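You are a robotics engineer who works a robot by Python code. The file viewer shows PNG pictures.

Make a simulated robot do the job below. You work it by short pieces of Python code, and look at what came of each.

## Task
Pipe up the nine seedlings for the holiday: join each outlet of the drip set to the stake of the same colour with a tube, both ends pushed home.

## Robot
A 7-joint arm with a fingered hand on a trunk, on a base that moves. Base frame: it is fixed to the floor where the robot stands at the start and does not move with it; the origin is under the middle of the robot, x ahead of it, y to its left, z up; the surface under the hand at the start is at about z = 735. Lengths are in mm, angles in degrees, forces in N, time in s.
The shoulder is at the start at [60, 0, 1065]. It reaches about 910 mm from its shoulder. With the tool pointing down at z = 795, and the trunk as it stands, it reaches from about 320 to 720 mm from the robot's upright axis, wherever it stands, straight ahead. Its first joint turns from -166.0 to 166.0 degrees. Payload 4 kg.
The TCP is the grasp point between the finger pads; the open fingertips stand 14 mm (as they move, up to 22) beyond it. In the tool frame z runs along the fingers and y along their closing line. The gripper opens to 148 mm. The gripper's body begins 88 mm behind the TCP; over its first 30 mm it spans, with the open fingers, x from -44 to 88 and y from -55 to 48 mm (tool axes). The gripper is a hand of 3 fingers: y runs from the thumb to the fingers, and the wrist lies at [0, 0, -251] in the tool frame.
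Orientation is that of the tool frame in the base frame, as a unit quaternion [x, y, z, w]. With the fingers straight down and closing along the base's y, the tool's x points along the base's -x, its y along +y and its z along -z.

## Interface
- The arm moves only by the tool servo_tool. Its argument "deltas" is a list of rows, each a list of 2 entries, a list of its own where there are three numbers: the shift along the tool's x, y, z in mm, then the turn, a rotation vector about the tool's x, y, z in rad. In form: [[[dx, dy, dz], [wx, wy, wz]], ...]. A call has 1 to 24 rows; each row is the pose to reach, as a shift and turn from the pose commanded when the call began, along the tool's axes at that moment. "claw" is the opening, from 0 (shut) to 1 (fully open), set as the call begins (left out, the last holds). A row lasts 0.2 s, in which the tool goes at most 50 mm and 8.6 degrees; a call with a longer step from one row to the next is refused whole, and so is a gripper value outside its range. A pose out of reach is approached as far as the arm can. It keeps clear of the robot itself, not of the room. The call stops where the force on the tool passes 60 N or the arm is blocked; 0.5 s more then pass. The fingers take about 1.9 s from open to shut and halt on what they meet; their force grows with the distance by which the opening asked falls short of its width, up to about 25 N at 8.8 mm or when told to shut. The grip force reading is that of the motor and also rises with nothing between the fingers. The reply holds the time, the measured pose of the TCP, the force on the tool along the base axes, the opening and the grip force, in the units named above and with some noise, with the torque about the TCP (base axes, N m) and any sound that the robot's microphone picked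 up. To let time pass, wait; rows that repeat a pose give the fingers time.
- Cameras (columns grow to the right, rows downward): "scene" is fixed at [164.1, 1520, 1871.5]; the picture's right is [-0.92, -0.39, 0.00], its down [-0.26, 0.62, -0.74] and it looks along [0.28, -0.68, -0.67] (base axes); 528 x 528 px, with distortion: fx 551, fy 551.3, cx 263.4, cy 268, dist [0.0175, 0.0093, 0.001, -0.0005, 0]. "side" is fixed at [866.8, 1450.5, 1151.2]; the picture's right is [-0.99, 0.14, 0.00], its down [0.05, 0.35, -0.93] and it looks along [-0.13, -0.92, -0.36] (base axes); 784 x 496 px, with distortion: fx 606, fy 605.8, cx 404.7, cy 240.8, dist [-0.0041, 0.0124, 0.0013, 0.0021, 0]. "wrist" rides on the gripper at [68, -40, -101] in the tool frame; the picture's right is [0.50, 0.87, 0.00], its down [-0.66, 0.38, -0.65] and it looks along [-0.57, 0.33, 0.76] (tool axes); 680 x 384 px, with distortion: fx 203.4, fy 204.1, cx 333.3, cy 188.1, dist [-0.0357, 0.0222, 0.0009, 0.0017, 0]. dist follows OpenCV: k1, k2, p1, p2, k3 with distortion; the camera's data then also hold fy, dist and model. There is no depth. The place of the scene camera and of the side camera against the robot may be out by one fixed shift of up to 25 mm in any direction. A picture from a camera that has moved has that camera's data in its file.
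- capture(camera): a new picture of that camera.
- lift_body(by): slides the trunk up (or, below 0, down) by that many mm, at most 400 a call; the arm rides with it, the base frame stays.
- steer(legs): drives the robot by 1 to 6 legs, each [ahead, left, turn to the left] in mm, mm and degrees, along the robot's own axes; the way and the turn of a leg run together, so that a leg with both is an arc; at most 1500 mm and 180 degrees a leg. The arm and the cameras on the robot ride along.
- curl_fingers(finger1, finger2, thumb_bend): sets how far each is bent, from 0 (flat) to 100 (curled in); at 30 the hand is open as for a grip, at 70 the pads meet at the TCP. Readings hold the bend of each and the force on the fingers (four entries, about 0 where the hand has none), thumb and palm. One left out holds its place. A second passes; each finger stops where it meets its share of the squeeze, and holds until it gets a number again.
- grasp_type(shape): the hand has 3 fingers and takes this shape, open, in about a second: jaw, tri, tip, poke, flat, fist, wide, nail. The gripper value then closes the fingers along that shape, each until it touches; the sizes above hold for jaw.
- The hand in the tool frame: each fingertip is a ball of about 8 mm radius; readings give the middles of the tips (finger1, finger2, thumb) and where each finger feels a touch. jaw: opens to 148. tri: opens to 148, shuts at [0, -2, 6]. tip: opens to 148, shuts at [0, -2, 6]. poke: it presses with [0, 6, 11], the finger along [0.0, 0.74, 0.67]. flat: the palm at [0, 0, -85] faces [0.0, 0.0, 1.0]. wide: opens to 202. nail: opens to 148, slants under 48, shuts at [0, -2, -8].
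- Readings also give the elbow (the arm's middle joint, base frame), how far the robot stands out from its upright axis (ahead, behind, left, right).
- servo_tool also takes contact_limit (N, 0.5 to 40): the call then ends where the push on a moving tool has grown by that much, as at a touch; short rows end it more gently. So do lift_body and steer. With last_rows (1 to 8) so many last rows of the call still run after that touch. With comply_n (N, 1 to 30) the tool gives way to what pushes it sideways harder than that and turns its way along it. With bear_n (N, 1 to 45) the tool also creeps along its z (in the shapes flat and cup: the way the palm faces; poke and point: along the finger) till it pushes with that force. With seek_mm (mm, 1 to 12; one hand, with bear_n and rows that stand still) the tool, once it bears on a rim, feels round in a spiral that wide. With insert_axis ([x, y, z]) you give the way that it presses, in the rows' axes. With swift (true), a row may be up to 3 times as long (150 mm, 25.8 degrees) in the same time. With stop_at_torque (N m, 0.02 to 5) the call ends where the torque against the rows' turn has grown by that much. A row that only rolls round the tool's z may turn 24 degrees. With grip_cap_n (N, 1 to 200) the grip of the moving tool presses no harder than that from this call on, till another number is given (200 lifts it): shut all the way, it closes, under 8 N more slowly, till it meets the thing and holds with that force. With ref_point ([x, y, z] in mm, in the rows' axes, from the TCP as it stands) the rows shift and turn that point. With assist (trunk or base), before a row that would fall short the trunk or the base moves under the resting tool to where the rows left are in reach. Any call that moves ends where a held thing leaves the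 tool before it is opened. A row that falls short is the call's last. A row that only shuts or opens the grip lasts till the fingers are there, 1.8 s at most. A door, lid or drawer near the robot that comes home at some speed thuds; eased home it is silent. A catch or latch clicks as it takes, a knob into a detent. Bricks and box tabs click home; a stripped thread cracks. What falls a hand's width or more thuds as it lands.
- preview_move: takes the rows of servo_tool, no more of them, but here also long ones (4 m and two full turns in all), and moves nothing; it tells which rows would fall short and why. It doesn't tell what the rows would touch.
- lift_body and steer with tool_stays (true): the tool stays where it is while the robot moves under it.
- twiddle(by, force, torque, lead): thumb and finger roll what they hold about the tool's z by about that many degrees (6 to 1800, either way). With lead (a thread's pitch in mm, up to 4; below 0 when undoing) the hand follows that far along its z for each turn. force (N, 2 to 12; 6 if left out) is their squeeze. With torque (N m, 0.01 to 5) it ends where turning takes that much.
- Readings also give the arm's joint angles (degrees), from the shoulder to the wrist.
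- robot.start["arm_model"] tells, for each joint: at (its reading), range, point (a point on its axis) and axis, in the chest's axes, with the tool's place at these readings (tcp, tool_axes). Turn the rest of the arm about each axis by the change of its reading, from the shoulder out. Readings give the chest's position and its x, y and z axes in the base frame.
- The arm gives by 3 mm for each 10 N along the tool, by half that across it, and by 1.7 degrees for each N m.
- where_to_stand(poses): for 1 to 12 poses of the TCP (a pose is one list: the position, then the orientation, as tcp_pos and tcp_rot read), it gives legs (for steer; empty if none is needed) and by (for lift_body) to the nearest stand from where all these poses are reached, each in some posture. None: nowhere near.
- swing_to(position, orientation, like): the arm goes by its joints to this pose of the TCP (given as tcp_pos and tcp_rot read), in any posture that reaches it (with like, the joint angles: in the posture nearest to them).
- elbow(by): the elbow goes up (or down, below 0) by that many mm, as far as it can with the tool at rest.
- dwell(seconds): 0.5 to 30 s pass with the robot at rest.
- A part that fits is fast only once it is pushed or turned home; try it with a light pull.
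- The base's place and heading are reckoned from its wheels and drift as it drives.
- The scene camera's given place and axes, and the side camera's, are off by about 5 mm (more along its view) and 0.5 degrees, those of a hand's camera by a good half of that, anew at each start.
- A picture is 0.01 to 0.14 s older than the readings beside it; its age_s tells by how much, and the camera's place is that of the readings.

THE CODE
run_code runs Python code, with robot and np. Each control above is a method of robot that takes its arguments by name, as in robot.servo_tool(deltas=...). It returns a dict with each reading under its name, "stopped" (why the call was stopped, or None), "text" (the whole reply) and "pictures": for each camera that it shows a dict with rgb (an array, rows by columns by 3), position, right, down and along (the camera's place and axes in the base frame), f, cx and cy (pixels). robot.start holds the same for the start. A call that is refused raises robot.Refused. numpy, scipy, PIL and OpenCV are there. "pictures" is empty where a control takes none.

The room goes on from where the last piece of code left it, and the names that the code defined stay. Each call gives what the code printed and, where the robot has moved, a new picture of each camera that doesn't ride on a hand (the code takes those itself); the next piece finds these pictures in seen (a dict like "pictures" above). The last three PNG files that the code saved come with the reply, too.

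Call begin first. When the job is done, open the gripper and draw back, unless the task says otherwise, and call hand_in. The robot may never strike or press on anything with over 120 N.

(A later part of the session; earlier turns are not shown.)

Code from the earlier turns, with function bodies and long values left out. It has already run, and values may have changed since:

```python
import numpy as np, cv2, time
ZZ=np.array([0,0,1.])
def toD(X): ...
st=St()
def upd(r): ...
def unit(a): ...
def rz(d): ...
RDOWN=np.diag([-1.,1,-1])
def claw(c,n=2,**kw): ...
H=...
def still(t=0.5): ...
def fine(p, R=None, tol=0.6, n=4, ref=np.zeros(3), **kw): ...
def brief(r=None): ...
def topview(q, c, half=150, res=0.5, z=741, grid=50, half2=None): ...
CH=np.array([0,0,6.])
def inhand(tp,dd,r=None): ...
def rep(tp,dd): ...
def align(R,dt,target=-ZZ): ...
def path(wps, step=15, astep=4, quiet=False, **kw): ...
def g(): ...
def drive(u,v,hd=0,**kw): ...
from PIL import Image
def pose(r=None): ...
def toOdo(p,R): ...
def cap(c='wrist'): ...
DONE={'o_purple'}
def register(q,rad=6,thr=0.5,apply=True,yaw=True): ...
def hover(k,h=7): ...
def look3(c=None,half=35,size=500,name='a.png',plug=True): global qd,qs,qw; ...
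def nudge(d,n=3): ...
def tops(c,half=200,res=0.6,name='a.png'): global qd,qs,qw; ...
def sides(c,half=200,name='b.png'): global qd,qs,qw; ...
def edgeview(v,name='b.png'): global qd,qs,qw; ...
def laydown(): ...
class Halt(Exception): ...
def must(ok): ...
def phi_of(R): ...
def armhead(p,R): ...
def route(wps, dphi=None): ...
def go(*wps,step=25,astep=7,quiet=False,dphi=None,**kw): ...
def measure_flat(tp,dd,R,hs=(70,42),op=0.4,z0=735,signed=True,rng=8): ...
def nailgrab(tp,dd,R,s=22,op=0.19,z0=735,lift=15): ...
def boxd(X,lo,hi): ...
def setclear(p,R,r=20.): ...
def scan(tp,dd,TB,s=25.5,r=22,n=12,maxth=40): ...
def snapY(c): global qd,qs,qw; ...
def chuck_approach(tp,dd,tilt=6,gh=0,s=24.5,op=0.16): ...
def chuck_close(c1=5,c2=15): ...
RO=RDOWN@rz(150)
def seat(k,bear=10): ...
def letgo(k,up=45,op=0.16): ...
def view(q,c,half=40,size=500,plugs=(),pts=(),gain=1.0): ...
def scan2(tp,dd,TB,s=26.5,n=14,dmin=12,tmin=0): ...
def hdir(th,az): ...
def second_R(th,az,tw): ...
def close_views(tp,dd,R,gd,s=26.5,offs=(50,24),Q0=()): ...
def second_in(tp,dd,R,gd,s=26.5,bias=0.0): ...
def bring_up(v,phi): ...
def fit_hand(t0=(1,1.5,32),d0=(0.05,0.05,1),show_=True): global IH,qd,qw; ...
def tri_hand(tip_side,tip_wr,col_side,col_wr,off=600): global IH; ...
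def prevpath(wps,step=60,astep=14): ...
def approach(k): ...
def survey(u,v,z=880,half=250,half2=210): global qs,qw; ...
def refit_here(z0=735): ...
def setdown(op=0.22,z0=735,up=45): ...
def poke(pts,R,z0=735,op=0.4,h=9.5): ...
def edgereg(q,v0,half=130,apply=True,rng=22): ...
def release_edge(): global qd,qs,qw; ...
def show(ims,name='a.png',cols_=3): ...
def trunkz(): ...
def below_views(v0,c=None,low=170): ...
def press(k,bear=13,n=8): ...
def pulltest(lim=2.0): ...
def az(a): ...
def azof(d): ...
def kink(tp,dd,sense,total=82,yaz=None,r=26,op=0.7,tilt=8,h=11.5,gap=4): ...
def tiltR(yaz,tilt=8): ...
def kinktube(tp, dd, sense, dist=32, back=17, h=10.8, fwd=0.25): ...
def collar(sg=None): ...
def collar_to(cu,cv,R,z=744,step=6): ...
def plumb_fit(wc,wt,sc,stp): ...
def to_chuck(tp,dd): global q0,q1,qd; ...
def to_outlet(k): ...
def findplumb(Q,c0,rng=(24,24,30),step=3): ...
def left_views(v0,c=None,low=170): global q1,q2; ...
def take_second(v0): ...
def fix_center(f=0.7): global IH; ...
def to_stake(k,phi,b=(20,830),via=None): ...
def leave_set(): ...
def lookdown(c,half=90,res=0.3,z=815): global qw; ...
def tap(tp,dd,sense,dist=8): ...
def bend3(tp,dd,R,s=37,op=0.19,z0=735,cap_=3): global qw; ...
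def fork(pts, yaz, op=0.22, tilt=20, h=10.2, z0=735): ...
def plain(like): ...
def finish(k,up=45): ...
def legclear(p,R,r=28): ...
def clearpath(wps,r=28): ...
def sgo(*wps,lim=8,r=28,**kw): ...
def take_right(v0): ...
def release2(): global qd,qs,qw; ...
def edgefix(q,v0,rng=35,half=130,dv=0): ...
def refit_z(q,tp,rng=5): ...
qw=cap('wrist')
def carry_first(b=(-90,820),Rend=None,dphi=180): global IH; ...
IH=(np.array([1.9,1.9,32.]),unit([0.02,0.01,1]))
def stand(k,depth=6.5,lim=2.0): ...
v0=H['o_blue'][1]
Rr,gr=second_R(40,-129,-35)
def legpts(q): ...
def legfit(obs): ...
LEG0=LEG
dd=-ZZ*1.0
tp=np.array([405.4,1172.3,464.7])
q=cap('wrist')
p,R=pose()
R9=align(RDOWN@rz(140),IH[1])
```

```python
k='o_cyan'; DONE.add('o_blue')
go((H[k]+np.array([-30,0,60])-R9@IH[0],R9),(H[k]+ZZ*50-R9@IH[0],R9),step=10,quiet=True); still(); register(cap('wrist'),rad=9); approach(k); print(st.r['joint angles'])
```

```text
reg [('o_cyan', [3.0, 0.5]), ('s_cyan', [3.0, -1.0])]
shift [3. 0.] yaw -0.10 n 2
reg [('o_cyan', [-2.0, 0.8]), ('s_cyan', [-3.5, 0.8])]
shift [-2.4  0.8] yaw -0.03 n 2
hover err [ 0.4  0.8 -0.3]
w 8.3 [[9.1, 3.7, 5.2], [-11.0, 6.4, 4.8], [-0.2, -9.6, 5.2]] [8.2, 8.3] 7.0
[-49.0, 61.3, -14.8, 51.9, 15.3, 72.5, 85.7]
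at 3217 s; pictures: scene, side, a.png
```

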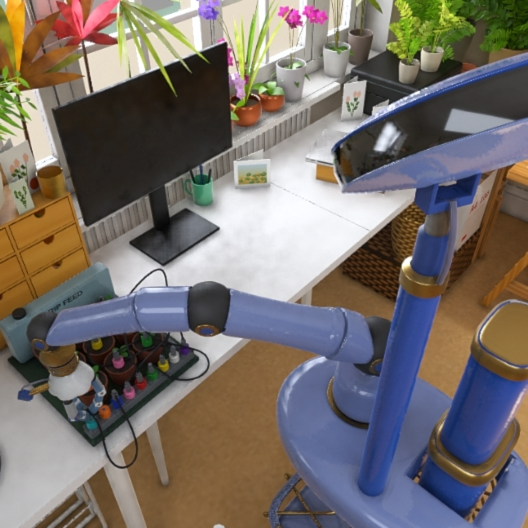

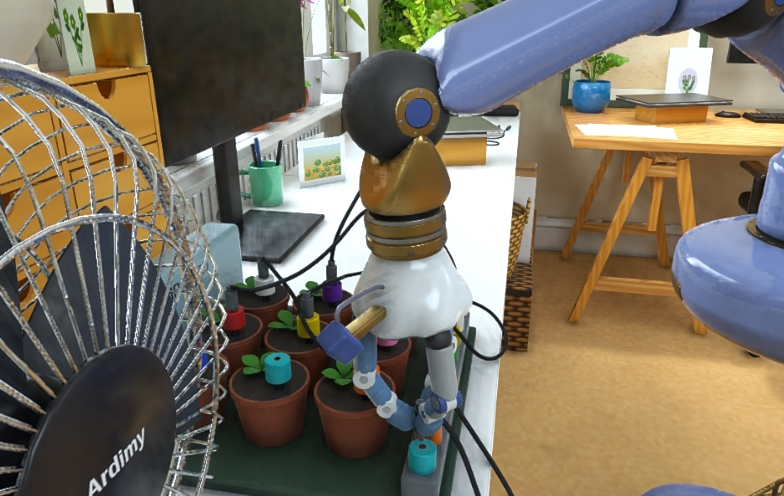

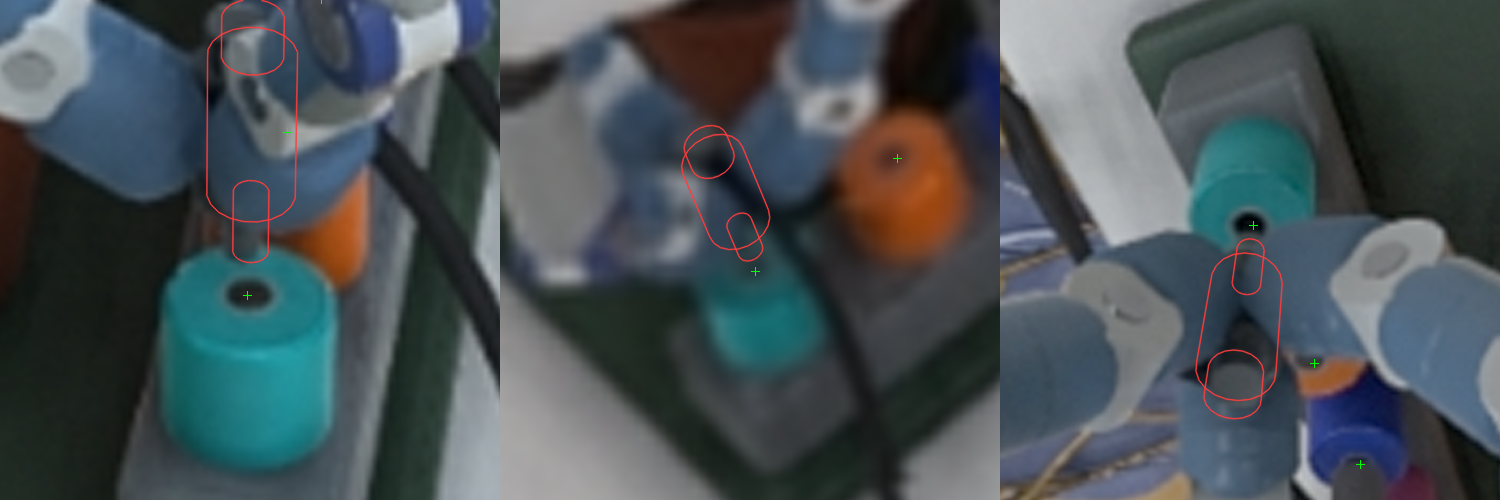

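```python
claw(0,n=3,grip_cap_n=14); g(); finish(k,up=55)
```

```text
w 8.5 [[9.1, 3.7, 5.2], [-11.0, 6.4, 4.8], [1.1, -7.7, 4.4]] [12.7, 12.0] 10.9
touch: tip rel [ 0.5  0.1 -5.6] stopped in row 16: the force on the tool changed by as much as was asked; the commanded pose now lies on the row's line, as far along as the tool got [-0.7 -1.2 -0.3] None
w 8.5 [[9.1, 3.7, 5.2], [-11.0, 6.4, 4.8], [1.1, -7.7, 4.4]] [12.4, 13.9] 11.7
seek: tip rel [ -1.7  -1.6 -13.3]
t 3235.9 p [ 408.1 1241.6  813.3] F [-0.9 -0.3  6. ] w 9.9 14.1 J [-49, 61, -14, 56, 16, 68, 85] ['touch: [[5.7, 2.2, 3.6], [-6.2, 3.2, 4.4], [0.6, -5.7, 3.5]]', 'the tool went since the first touch: [-1.5, -0.9, -6.3]', 'heard: snap', 'stopped in row 6: it sank and bears again, or is held from two sides; the commanded pose is now the measured o']
w 9.9 [[9.2, 2.6, 4.0], [-10.6, 4.9, 5.4], [-0.1, -9.9, 3.6]] [13.1, 13.1] 11.5
heard snap
pull [(813.5, -1.5), (813.8, -3.3)] None
at 3242 s; pictures: scene, side, a.png
```

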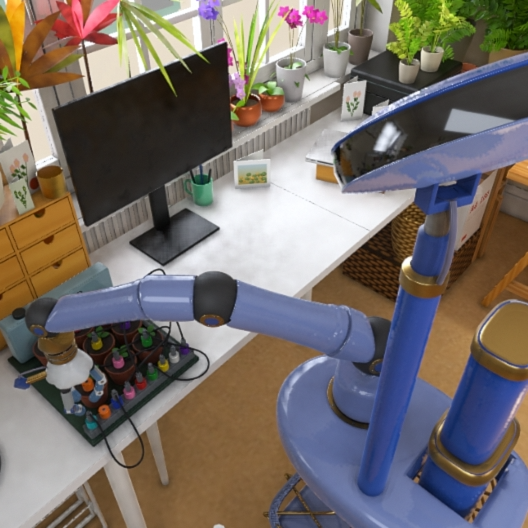

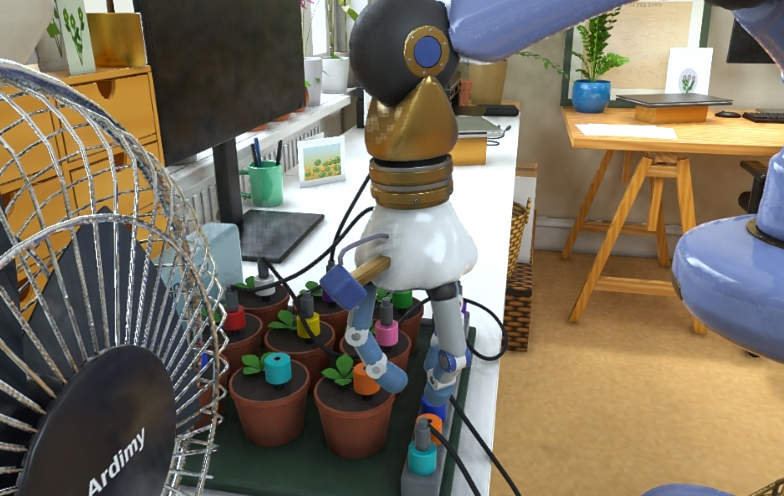

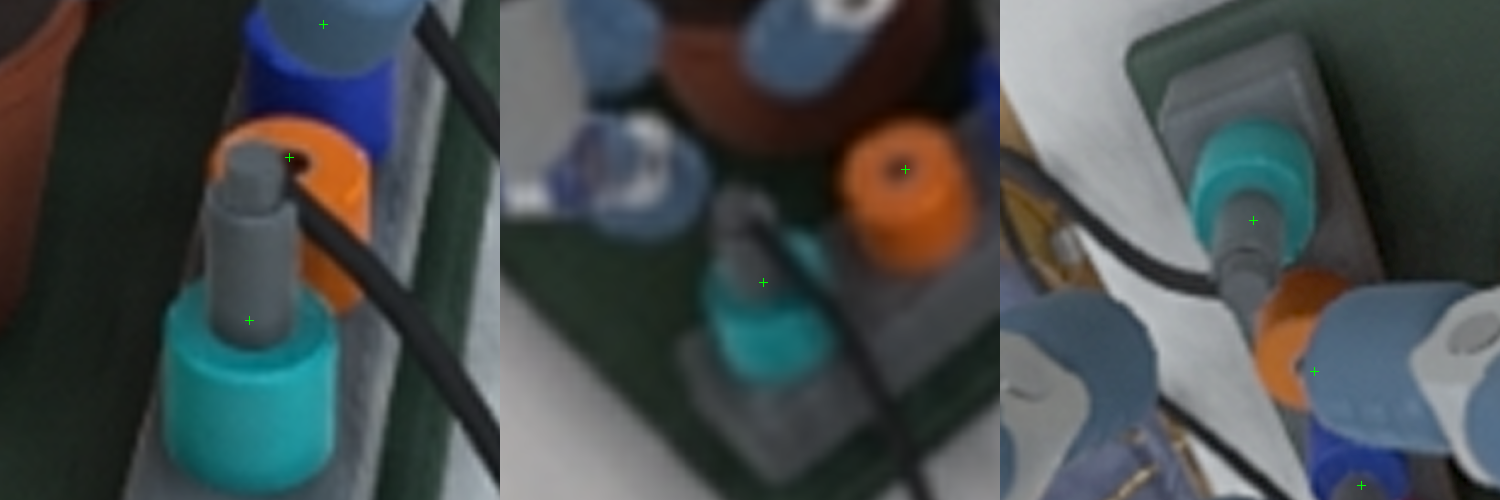

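```python
def over_standing(k='o_blue',R=None,depth=5.0,s=26.5):
    global qw
    R=RO if R is None else R
    tp=H[k]-ZZ*depth; c=tp+ZZ*s
    go((c+ZZ*52-R@CH,R),step=10,quiet=True); still(); register(cap('wrist'),rad=6)
    go((c+ZZ*32-R@CH,R),step=8,quiet=True); still(); qw=register(cap('wrist'),rad=4); qd=cap('side')
    show([view(qw,tp+ZZ*19,40,500,plugs=[(tp,-ZZ)],pts=list(H.values()),gain=1.4),view(qd,tp+ZZ*19,40,500,plugs=[(tp,-ZZ)])],'a.png'); return tp,c,R
tp,c,R=over_standing(); g()
```

```text
reg [('o_orange', [1.0, -2.5]), ('s_orange', [1.0, -1.5])]
shift [ 1.  -1.9] yaw 0.07 n 2
reg [('o_orange', [-0.8, 0.5]), ('s_orange', [-1.0, 1.8])]
shift [-0.9  1.3] yaw 0.11 n 2
w 22.9 [[17.2, 9.8, 6.3], [-17.5, 10.5, 6.3], [0.1, -19.8, 5.3]] [0.1, 0.0] 0.0
at 3246 s; pictures: scene, side, a.png
```

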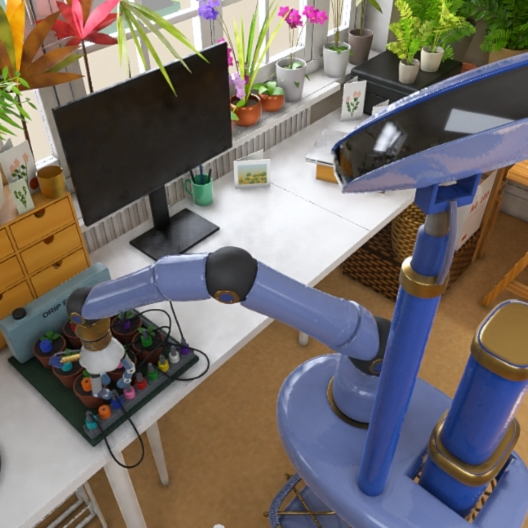

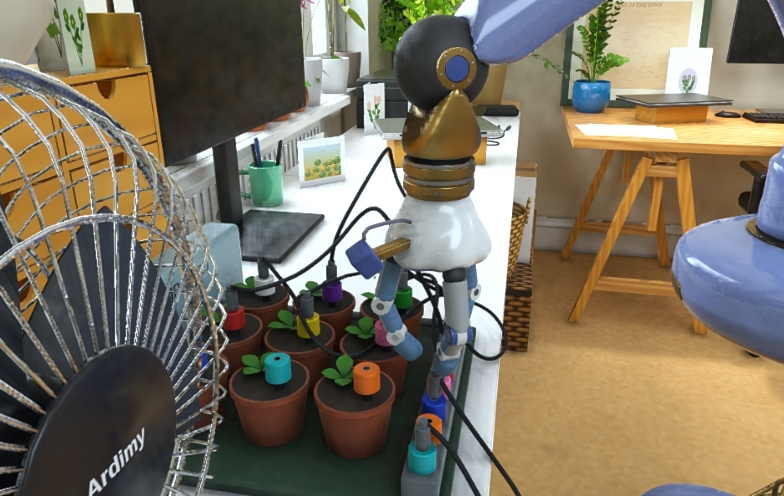

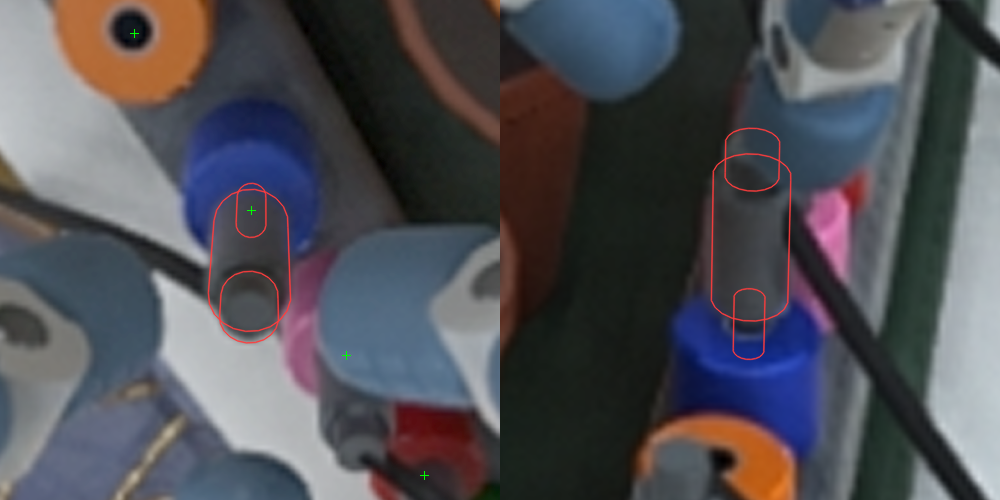

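```python
def take_standing(tp,c,R):
    global IH
    must(path([(c+ZZ*2-R@CH,R)],step=4,quiet=True,contact_limit=2.5)); print('err',fine(c,R,ref=CH,tol=0.6,n=4))
    chuck_close(5,14); still(0.6); print('F',toD(st.r['mean force'])); IH=inhand(tp,-ZZ); print(IH)
    out=[]
    for i in range(10):
        p0,R0=pose(); r=upd(robot.servo_tool(deltas=[[[float(x) for x in R0.T@ZZ*1.3],[0,0,0]]]*3)); F=toD(r.get('mean force',r['contact_force']))
        out.append((round(float(pose()[0][2]),1),round(float(F[2]),1),r.get('heard')))
        if F[2]<-8: print(out); raise Halt('stuck')
    print(out); p,R=pose(); go((p+ZZ*30,R),step=8,quiet=True); g()
take_standing(tp,c,R); fit_hand(IH[0],IH[1])
```

```text
err [-0.4  0.1 -1.2]
w 6.4 [[9.7, 6.3, 6.0], [-11.1, 6.6, 6.4], [0.0, -11.8, 6.4]] [3.0, 3.7] 5.1
w 6.0 [[9.8, 6.0, 6.2], [-11.1, 5.5, 6.4], [-0.2, -11.1, 6.2]] [8.2, 9.0] 10.3
[[5.1, 3.6, 6.4], [-6.0, 4.3, 6.7], [-0.3, -6.2, 6.8]]
F [-1.4  1.1 -0.1]
(array([-0.2,  0.3, 33.6]), array([-0.,  0.,  1.]))
[(822.5, -3.7, None), (825.1, -1.2, None), (825.6, -0.6, None), (825.6, -0.1, None), (828.9, -0.4, None), (829.7, -0.1, None), (830.9, 0.1, None), (832.3, 0.3, None), (833.7, 0.1, None), (834.5, -0.3, None)]
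w 6.6 [[9.8, 6.0, 6.2], [-10.6, 6.7, 6.6], [-0.2, -11.1, 6.2]] [10.1, 9.7] 10.0
at 3263 s; pictures: scene, side, a.png
```

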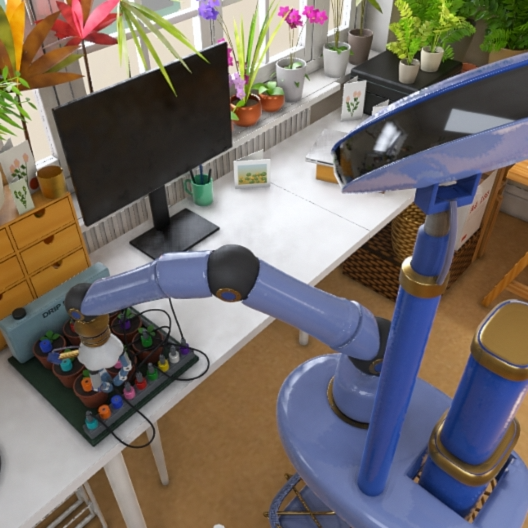

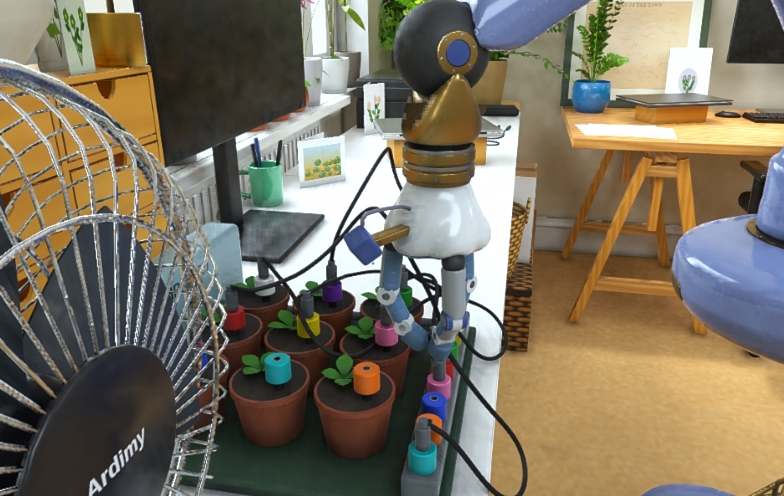

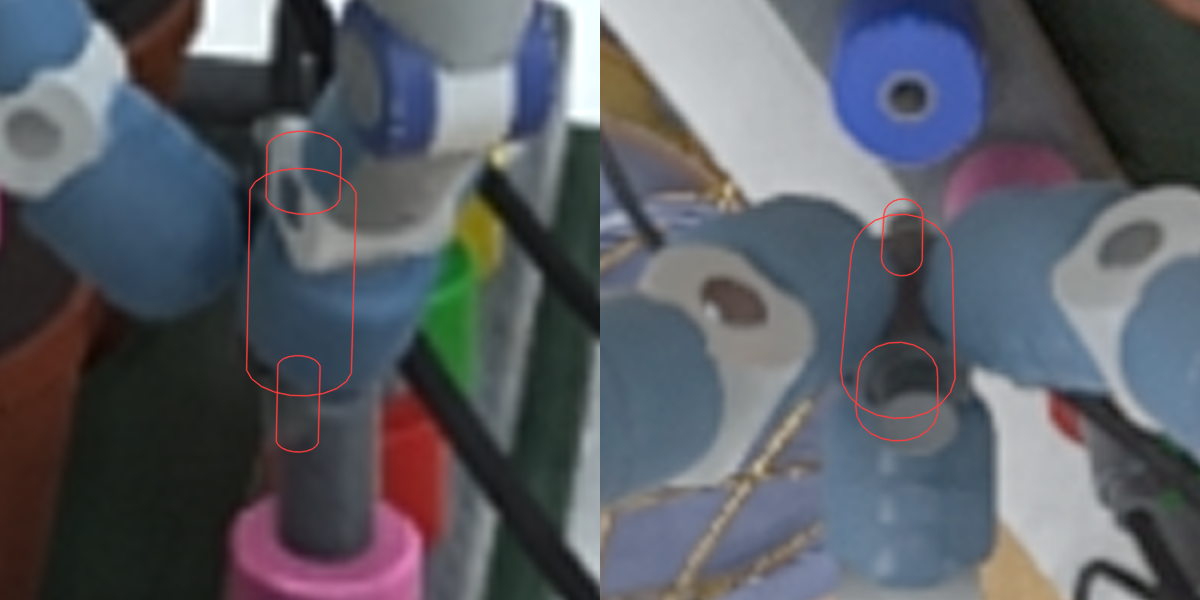

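```python
DONE.discard('o_blue')
go(((385,1190,930),RDOWN@rz(160)),step=10,quiet=True); drive(-10,885,tool_stays=True)
go(((375,1285,935),RDOWN@rz(185)),step=10,astep=4,quiet=True); still(0.8); g(); print(st.r['joint angles'])
qs=cap('scene'); qw=cap('wrist'); Image.fromarray(qw['rgb']).resize((1360,768),Image.LANCZOS).save('b.png')
fit_hand((0.5,1,32.5),(-0.03,-0.04,1))
```

```text
base [-11.5 884.8  -0.1] t 3267.6 p [ 385.4 1190.6  930.6] F [0.3 0.1 0.4] w 6.6 9.9 J [-60, 25, -22, 101, 11, 57, 103] ['touch: [[4.5, 3.7, 6.0], [-5.6, 4.2, 5.8], [0.5, -5.1, 6.9]]']
w 6.6 [[9.8, 6.0, 6.2], [-10.6, 6.7, 6.6], [-0.2, -11.1, 6.2]] [10.0, 9.8] 9.8
[-67.9, 34.8, -25.0, 84.6, 15.5, 64.2, 135.0]
at 3272 s; pictures: scene, side, b.png, a.png
```

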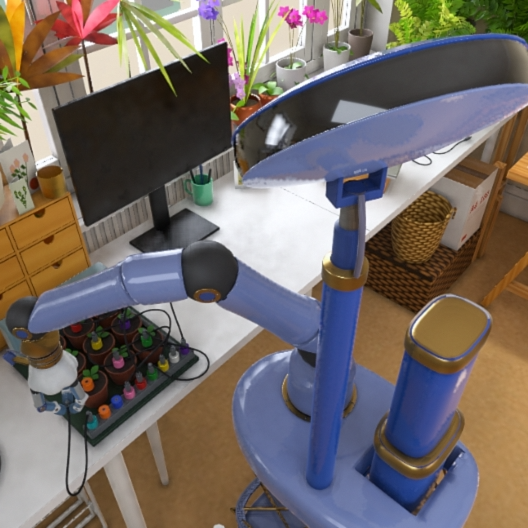

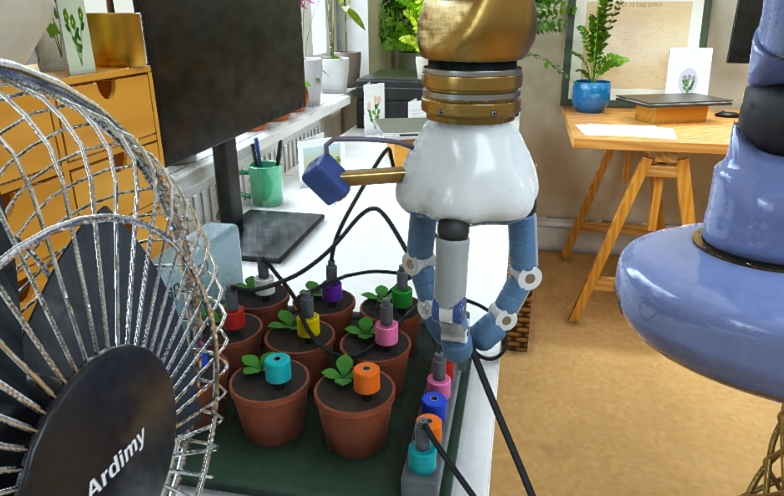

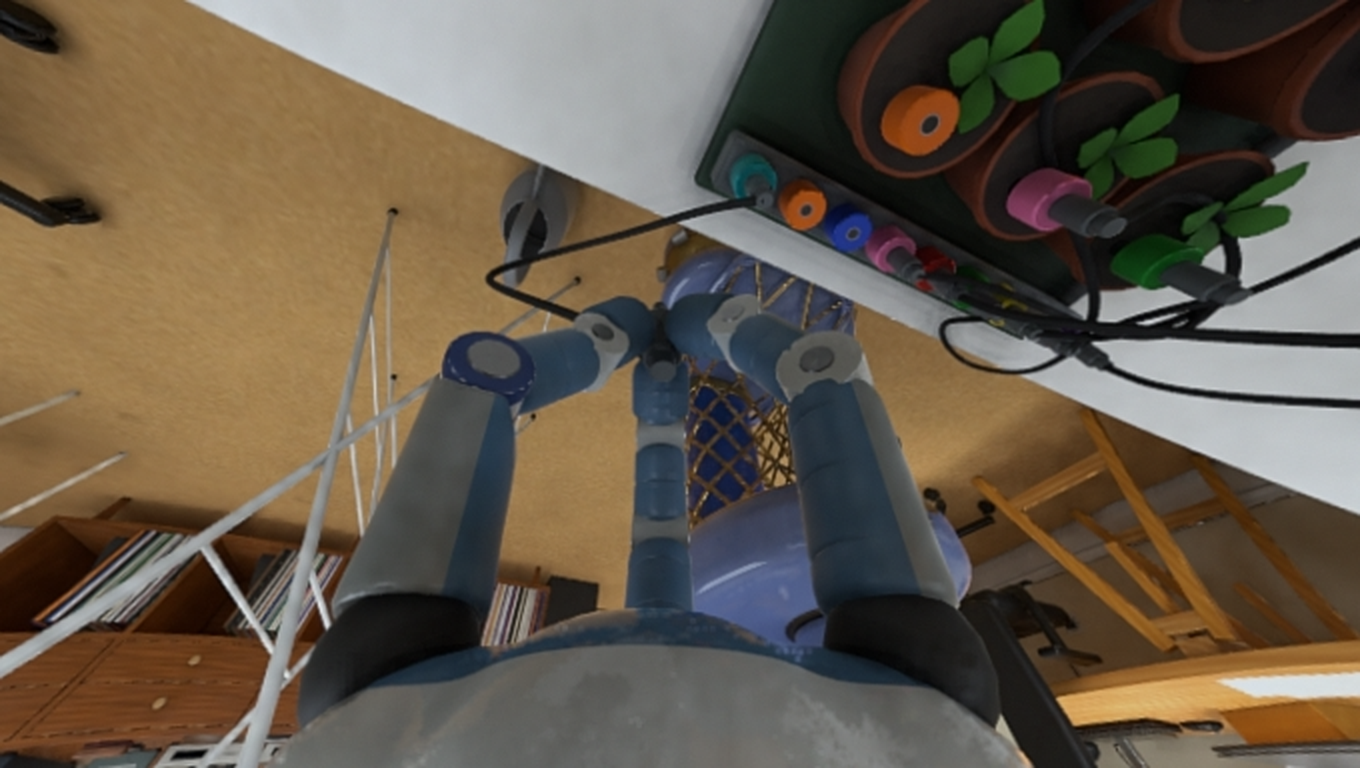

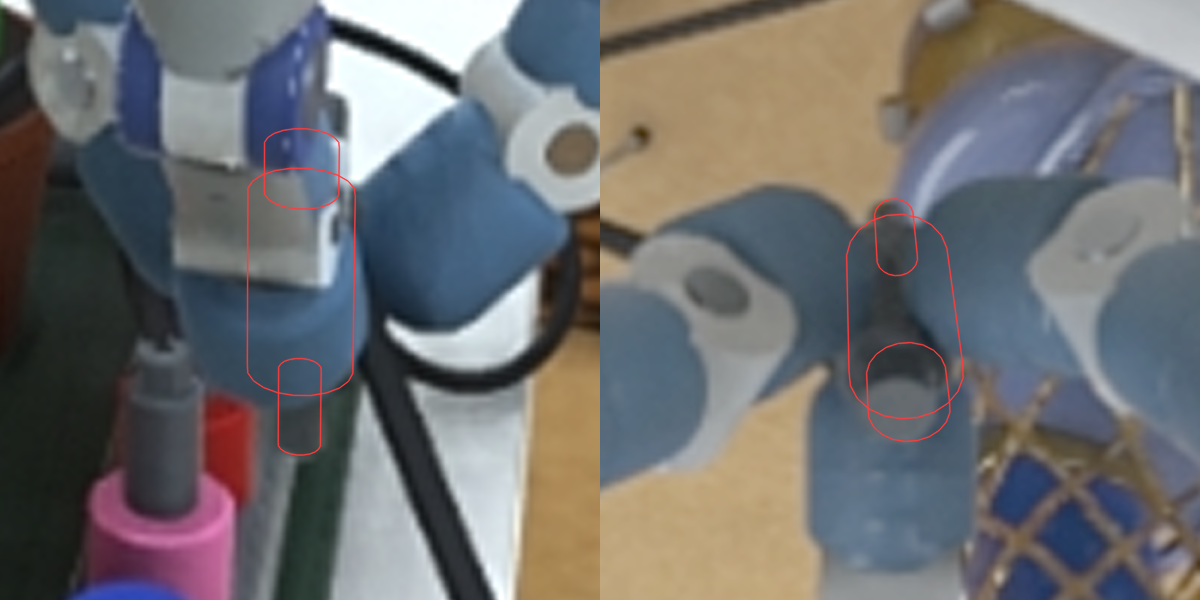

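```python
IH=(np.array([0.3,0.7,32.8]),unit([-0.03,-0.04,1])); k='s_cyan'
R9=align(RDOWN@rz(200),IH[1])
go(((470,1290,965),R9),step=10,astep=4,quiet=True); drive(30,890,tool_stays=True)
go(((540,1250,965),R9),(H[k]+ZZ*65-R9@IH[0],R9),step=10,quiet=True); still(); print(st.r['joint angles'])
q=register(cap('wrist'),rad=9); look3(H[k]+ZZ*30,half=90); g()
```

```text
base [ 28.7 890.2  -0.1] t 3276.4 p [ 470.2 1289.7  964.6] F [0.7 0.1 0.5] w 6.6 9.7 J [-64, 41, -29, 69, 16, 75, 146] ['touch: [[4.7, 3.6, 5.8], [-6.0, 4.0, 5.6], [-0.4, -5.4, 5.8]]']
[-51.0, 43.8, -28.3, 70.0, 17.5, 71.2, 133.5]
reg [('s_cyan', [1.0, -1.5])]
shift [ 1.  -1.5] yaw 0.00 n 1
w 6.6 [[9.8, 6.0, 6.2], [-10.6, 6.7, 6.6], [-0.2, -11.1, 6.2]] [10.0, 9.9] 9.7
at 3281 s; pictures: scene, side, a.png
```

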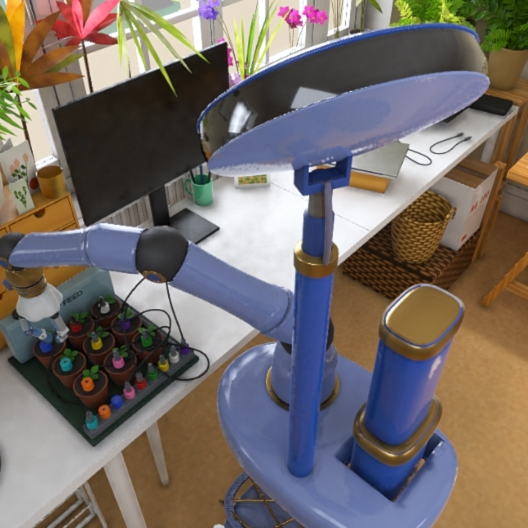

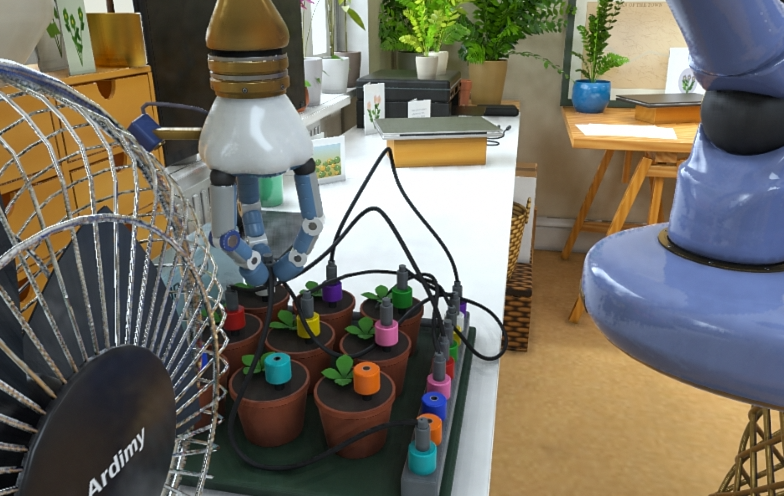

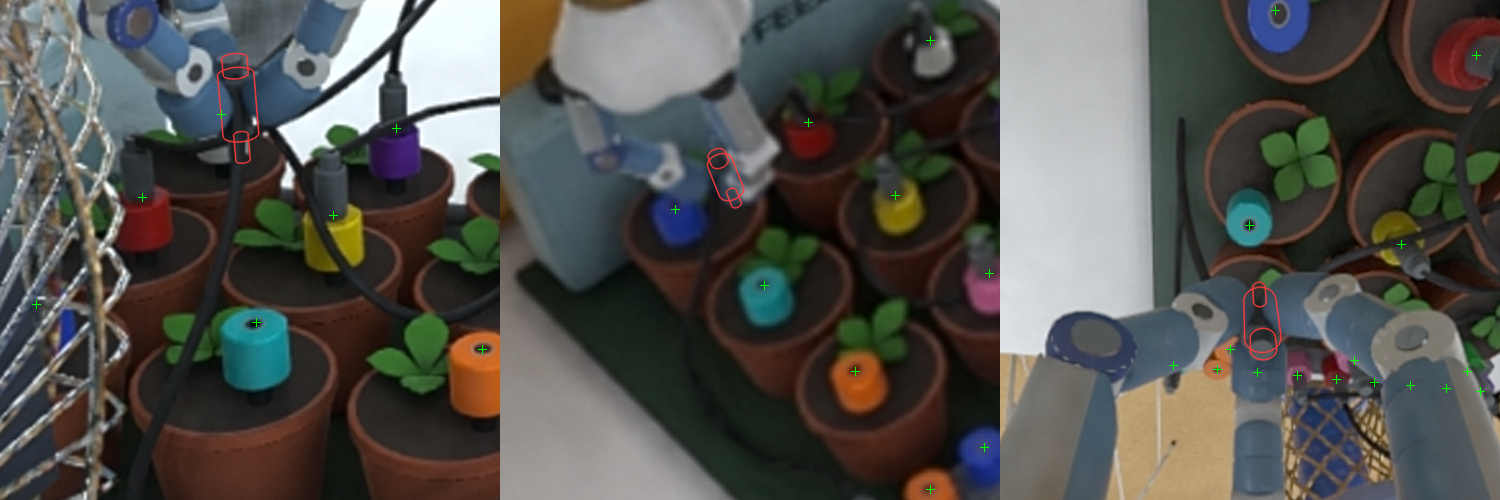

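```python
approach(k)
```

```text
reg [('s_cyan', [-1.2, -1.5])]
shift [-1.2 -1.5] yaw 0.00 n 1
err 3.1 0.4 t 3283.5 p [ 556.8 1200.3  885. ] F [-0.3  0.2  0.3] w 6.6 10.1 J [-51, 48, -27, 73, 19, 65, 134] ['touch: [[5.4, 4.5, 5.4], [-6.1, 3.8, 4.6], [0.7, -5.8, 6.6]]']
hover err [ 0.4 -0.4  1.5]
w 6.6 [[9.8, 6.0, 6.2], [-10.6, 6.7, 6.6], [0.2, -10.1, 5.8]] [10.1, 9.8] 9.5
at 3288 s; pictures: scene, side, a.png
```

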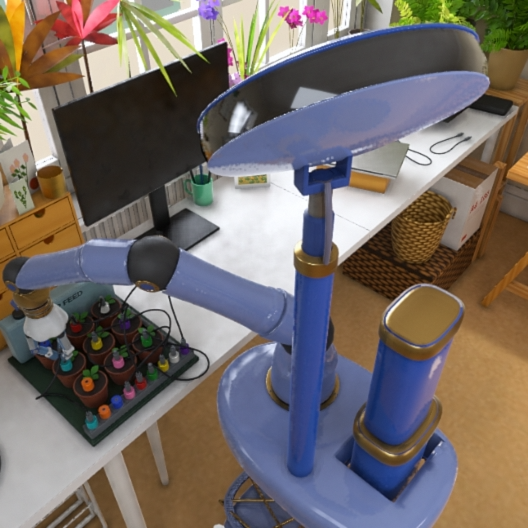

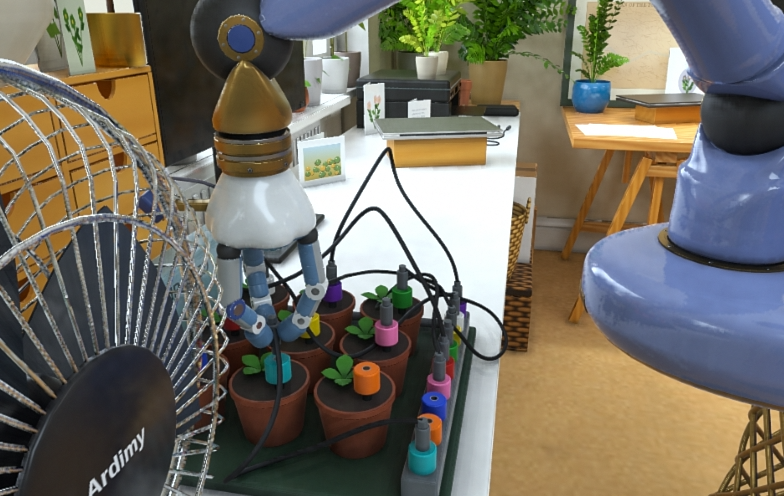

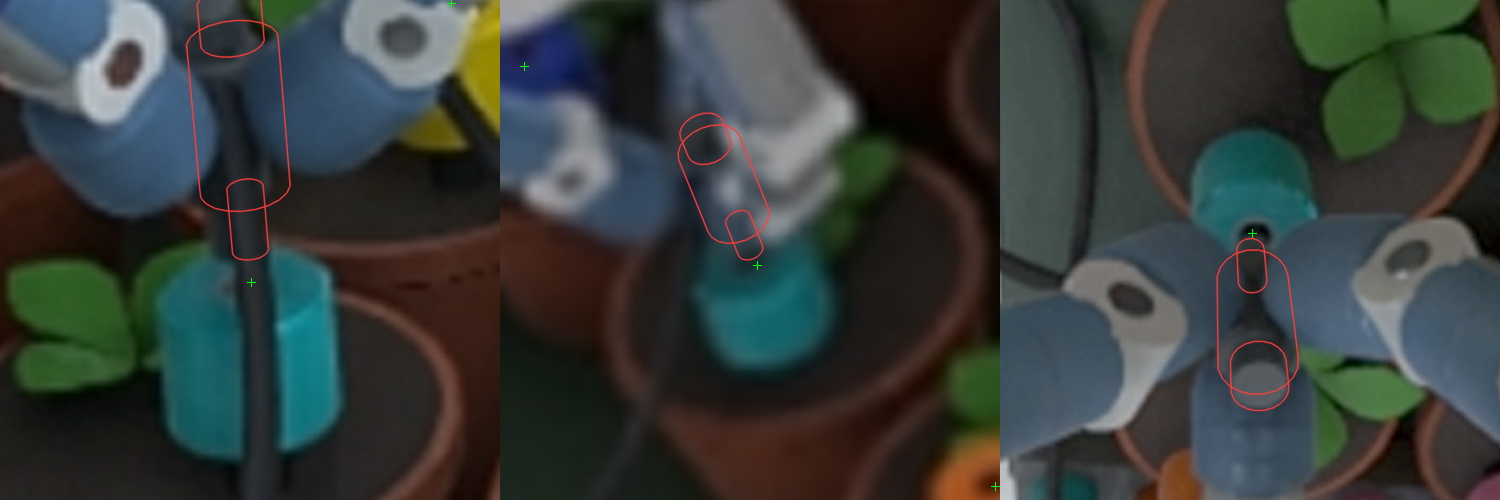

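```python
claw(0,n=3,grip_cap_n=15); p,R=pose(); IH=(IH[0]+R.T@np.array([2.2,0,0]),unit(IH[1]+R.T@np.array([0.04,0,0]))); hover(k,h=5); look3(half=25); g()
```

```text
hover err [ 0.1  0.7 -0.1]
w 6.7 [[9.8, 6.0, 6.2], [-10.6, 6.7, 6.6], [0.2, -10.1, 5.8]] [10.0, 10.1] 9.6
at 3291 s; pictures: scene, side, a.png
```

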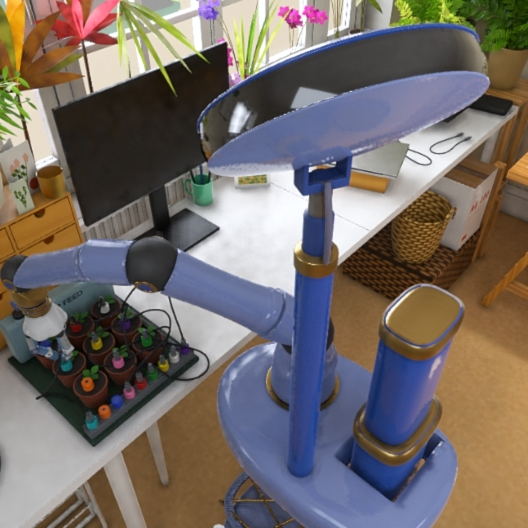

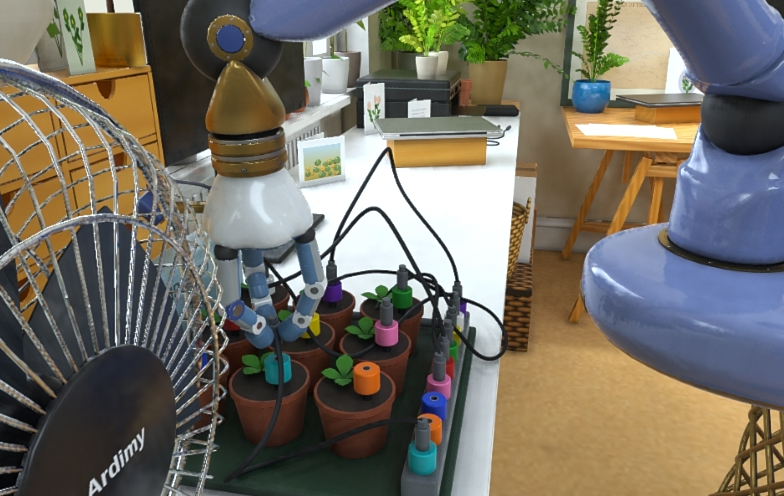

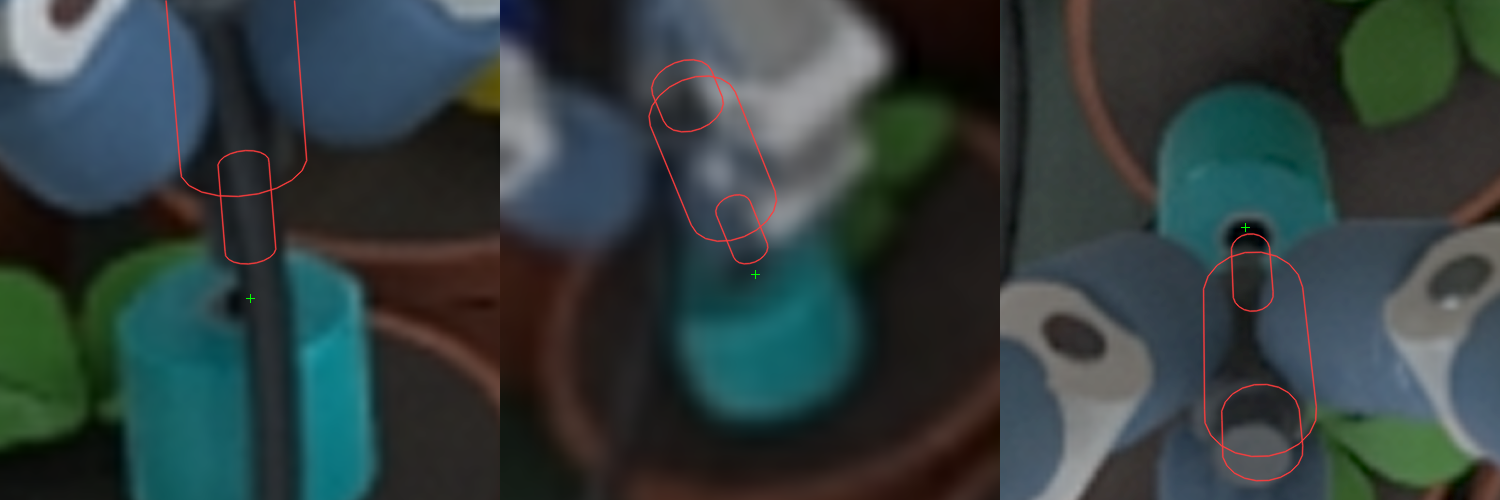

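```python
nudge((-1.0,0,0)); finish(k,up=60)
```

```text
nudged [ 0.9 -1.5 -0.2]
touch: tip rel [ 0.7  0.5 -4.4] stopped in row 14: the force on the tool changed by as much as was asked; the commanded pose now lies on the row's line, as far along as the tool got [ 0.1 -0.6 -2. ] None
w 6.2 [[9.8, 6.0, 6.2], [-10.6, 6.7, 6.6], [0.2, -10.1, 5.8]] [14.5, 13.4] 13.4
seek: tip rel [  1.2  -1.  -10.3]
t 3308.2 p [ 555.3 1201.4  861. ] F [-0.  -0.4  6.2] w 7.0 15.1 J [-50, 51, -26, 71, 20, 66, 133] ['touch: [[5.6, 4.1, 4.9], [-5.5, 5.3, 5.7], [0.6, -4.2, 6.1]]', 'the tool went since the first touch: [-0.2, 0.0, -4.5]', 'heard: snap', 'stopped in row 6: it sank and bears again, or is held from two sides; the commanded pose is now the measured o']
w 7.0 [[10.7, 5.7, 5.0], [-10.4, 7.1, 5.1], [0.2, -9.4, 6.3]] [14.5, 14.3] 14.2
heard snap
pull [(861.4, -0.5), (861.5, -0.8), (861.2, -2.2)] None
at 3314 s; pictures: scene, side, a.png
```

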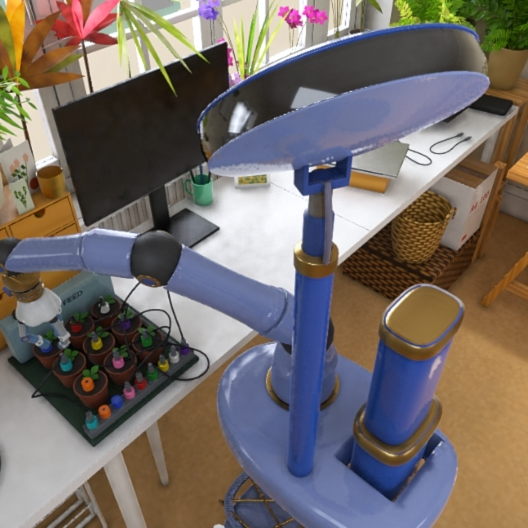

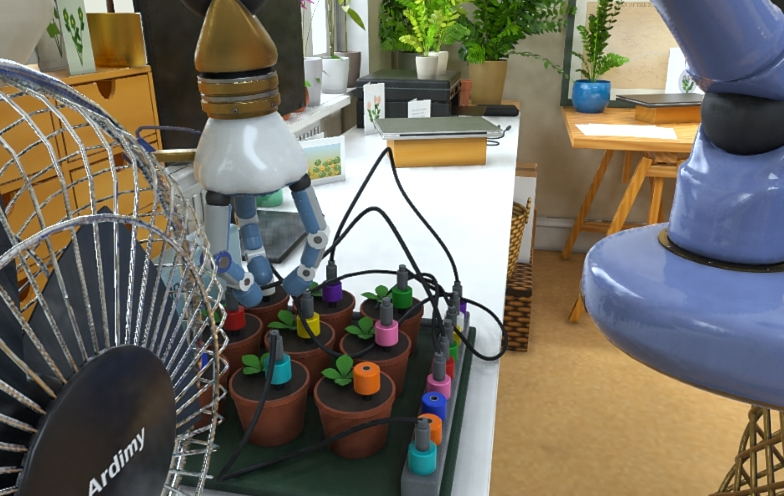

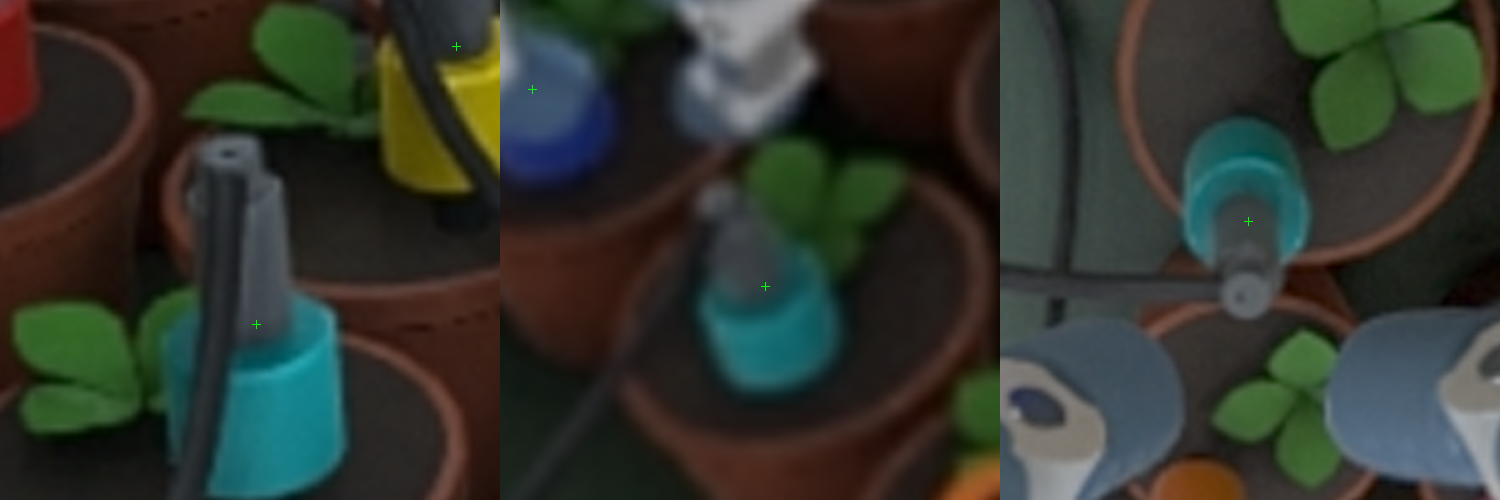

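```python
leave_set()
try: plain([0,-10,0,122,0,68,-70])
except robot.Refused as e: print(e)
print(toOdo(np.array([0,0,0.]),np.eye(3)), toD(np.array([209,-681,735.])))
qs=cap('scene'); show([topview(qs,(560,-400),half=450,res=1.0,half2=300)],'a.png')
Image.fromarray(qs['rgb'][40:300,290:528]).resize((952,1040),Image.LANCZOS).save('b.png')
```

```text
base [-40.5 886.4  -0.1] t 3324.1 p [ 331.4  949.1 1069.6] F [-1.2  0.2  0. ] w 24.9 0.0 J [-28, -7, -15, 113, -2, 74, -76] []
t 3325.9 p [ 309.9  948.  1040.3] F [ 0.3  0.1 -0.2] w 24.9 0.1 J [-10, -9, 2, 121, 0, 68, -78] []
elbow [ -15.2  884.4 1376.6]
([16.48920507091534, -7.260680947952008, 0.0], [0.0, 0.0, -0.1426792069568554, 0.9897689851183269]) [ 416.3 -578.   735. ]
at 3326 s; pictures: scene, side, a.png, b.png
```

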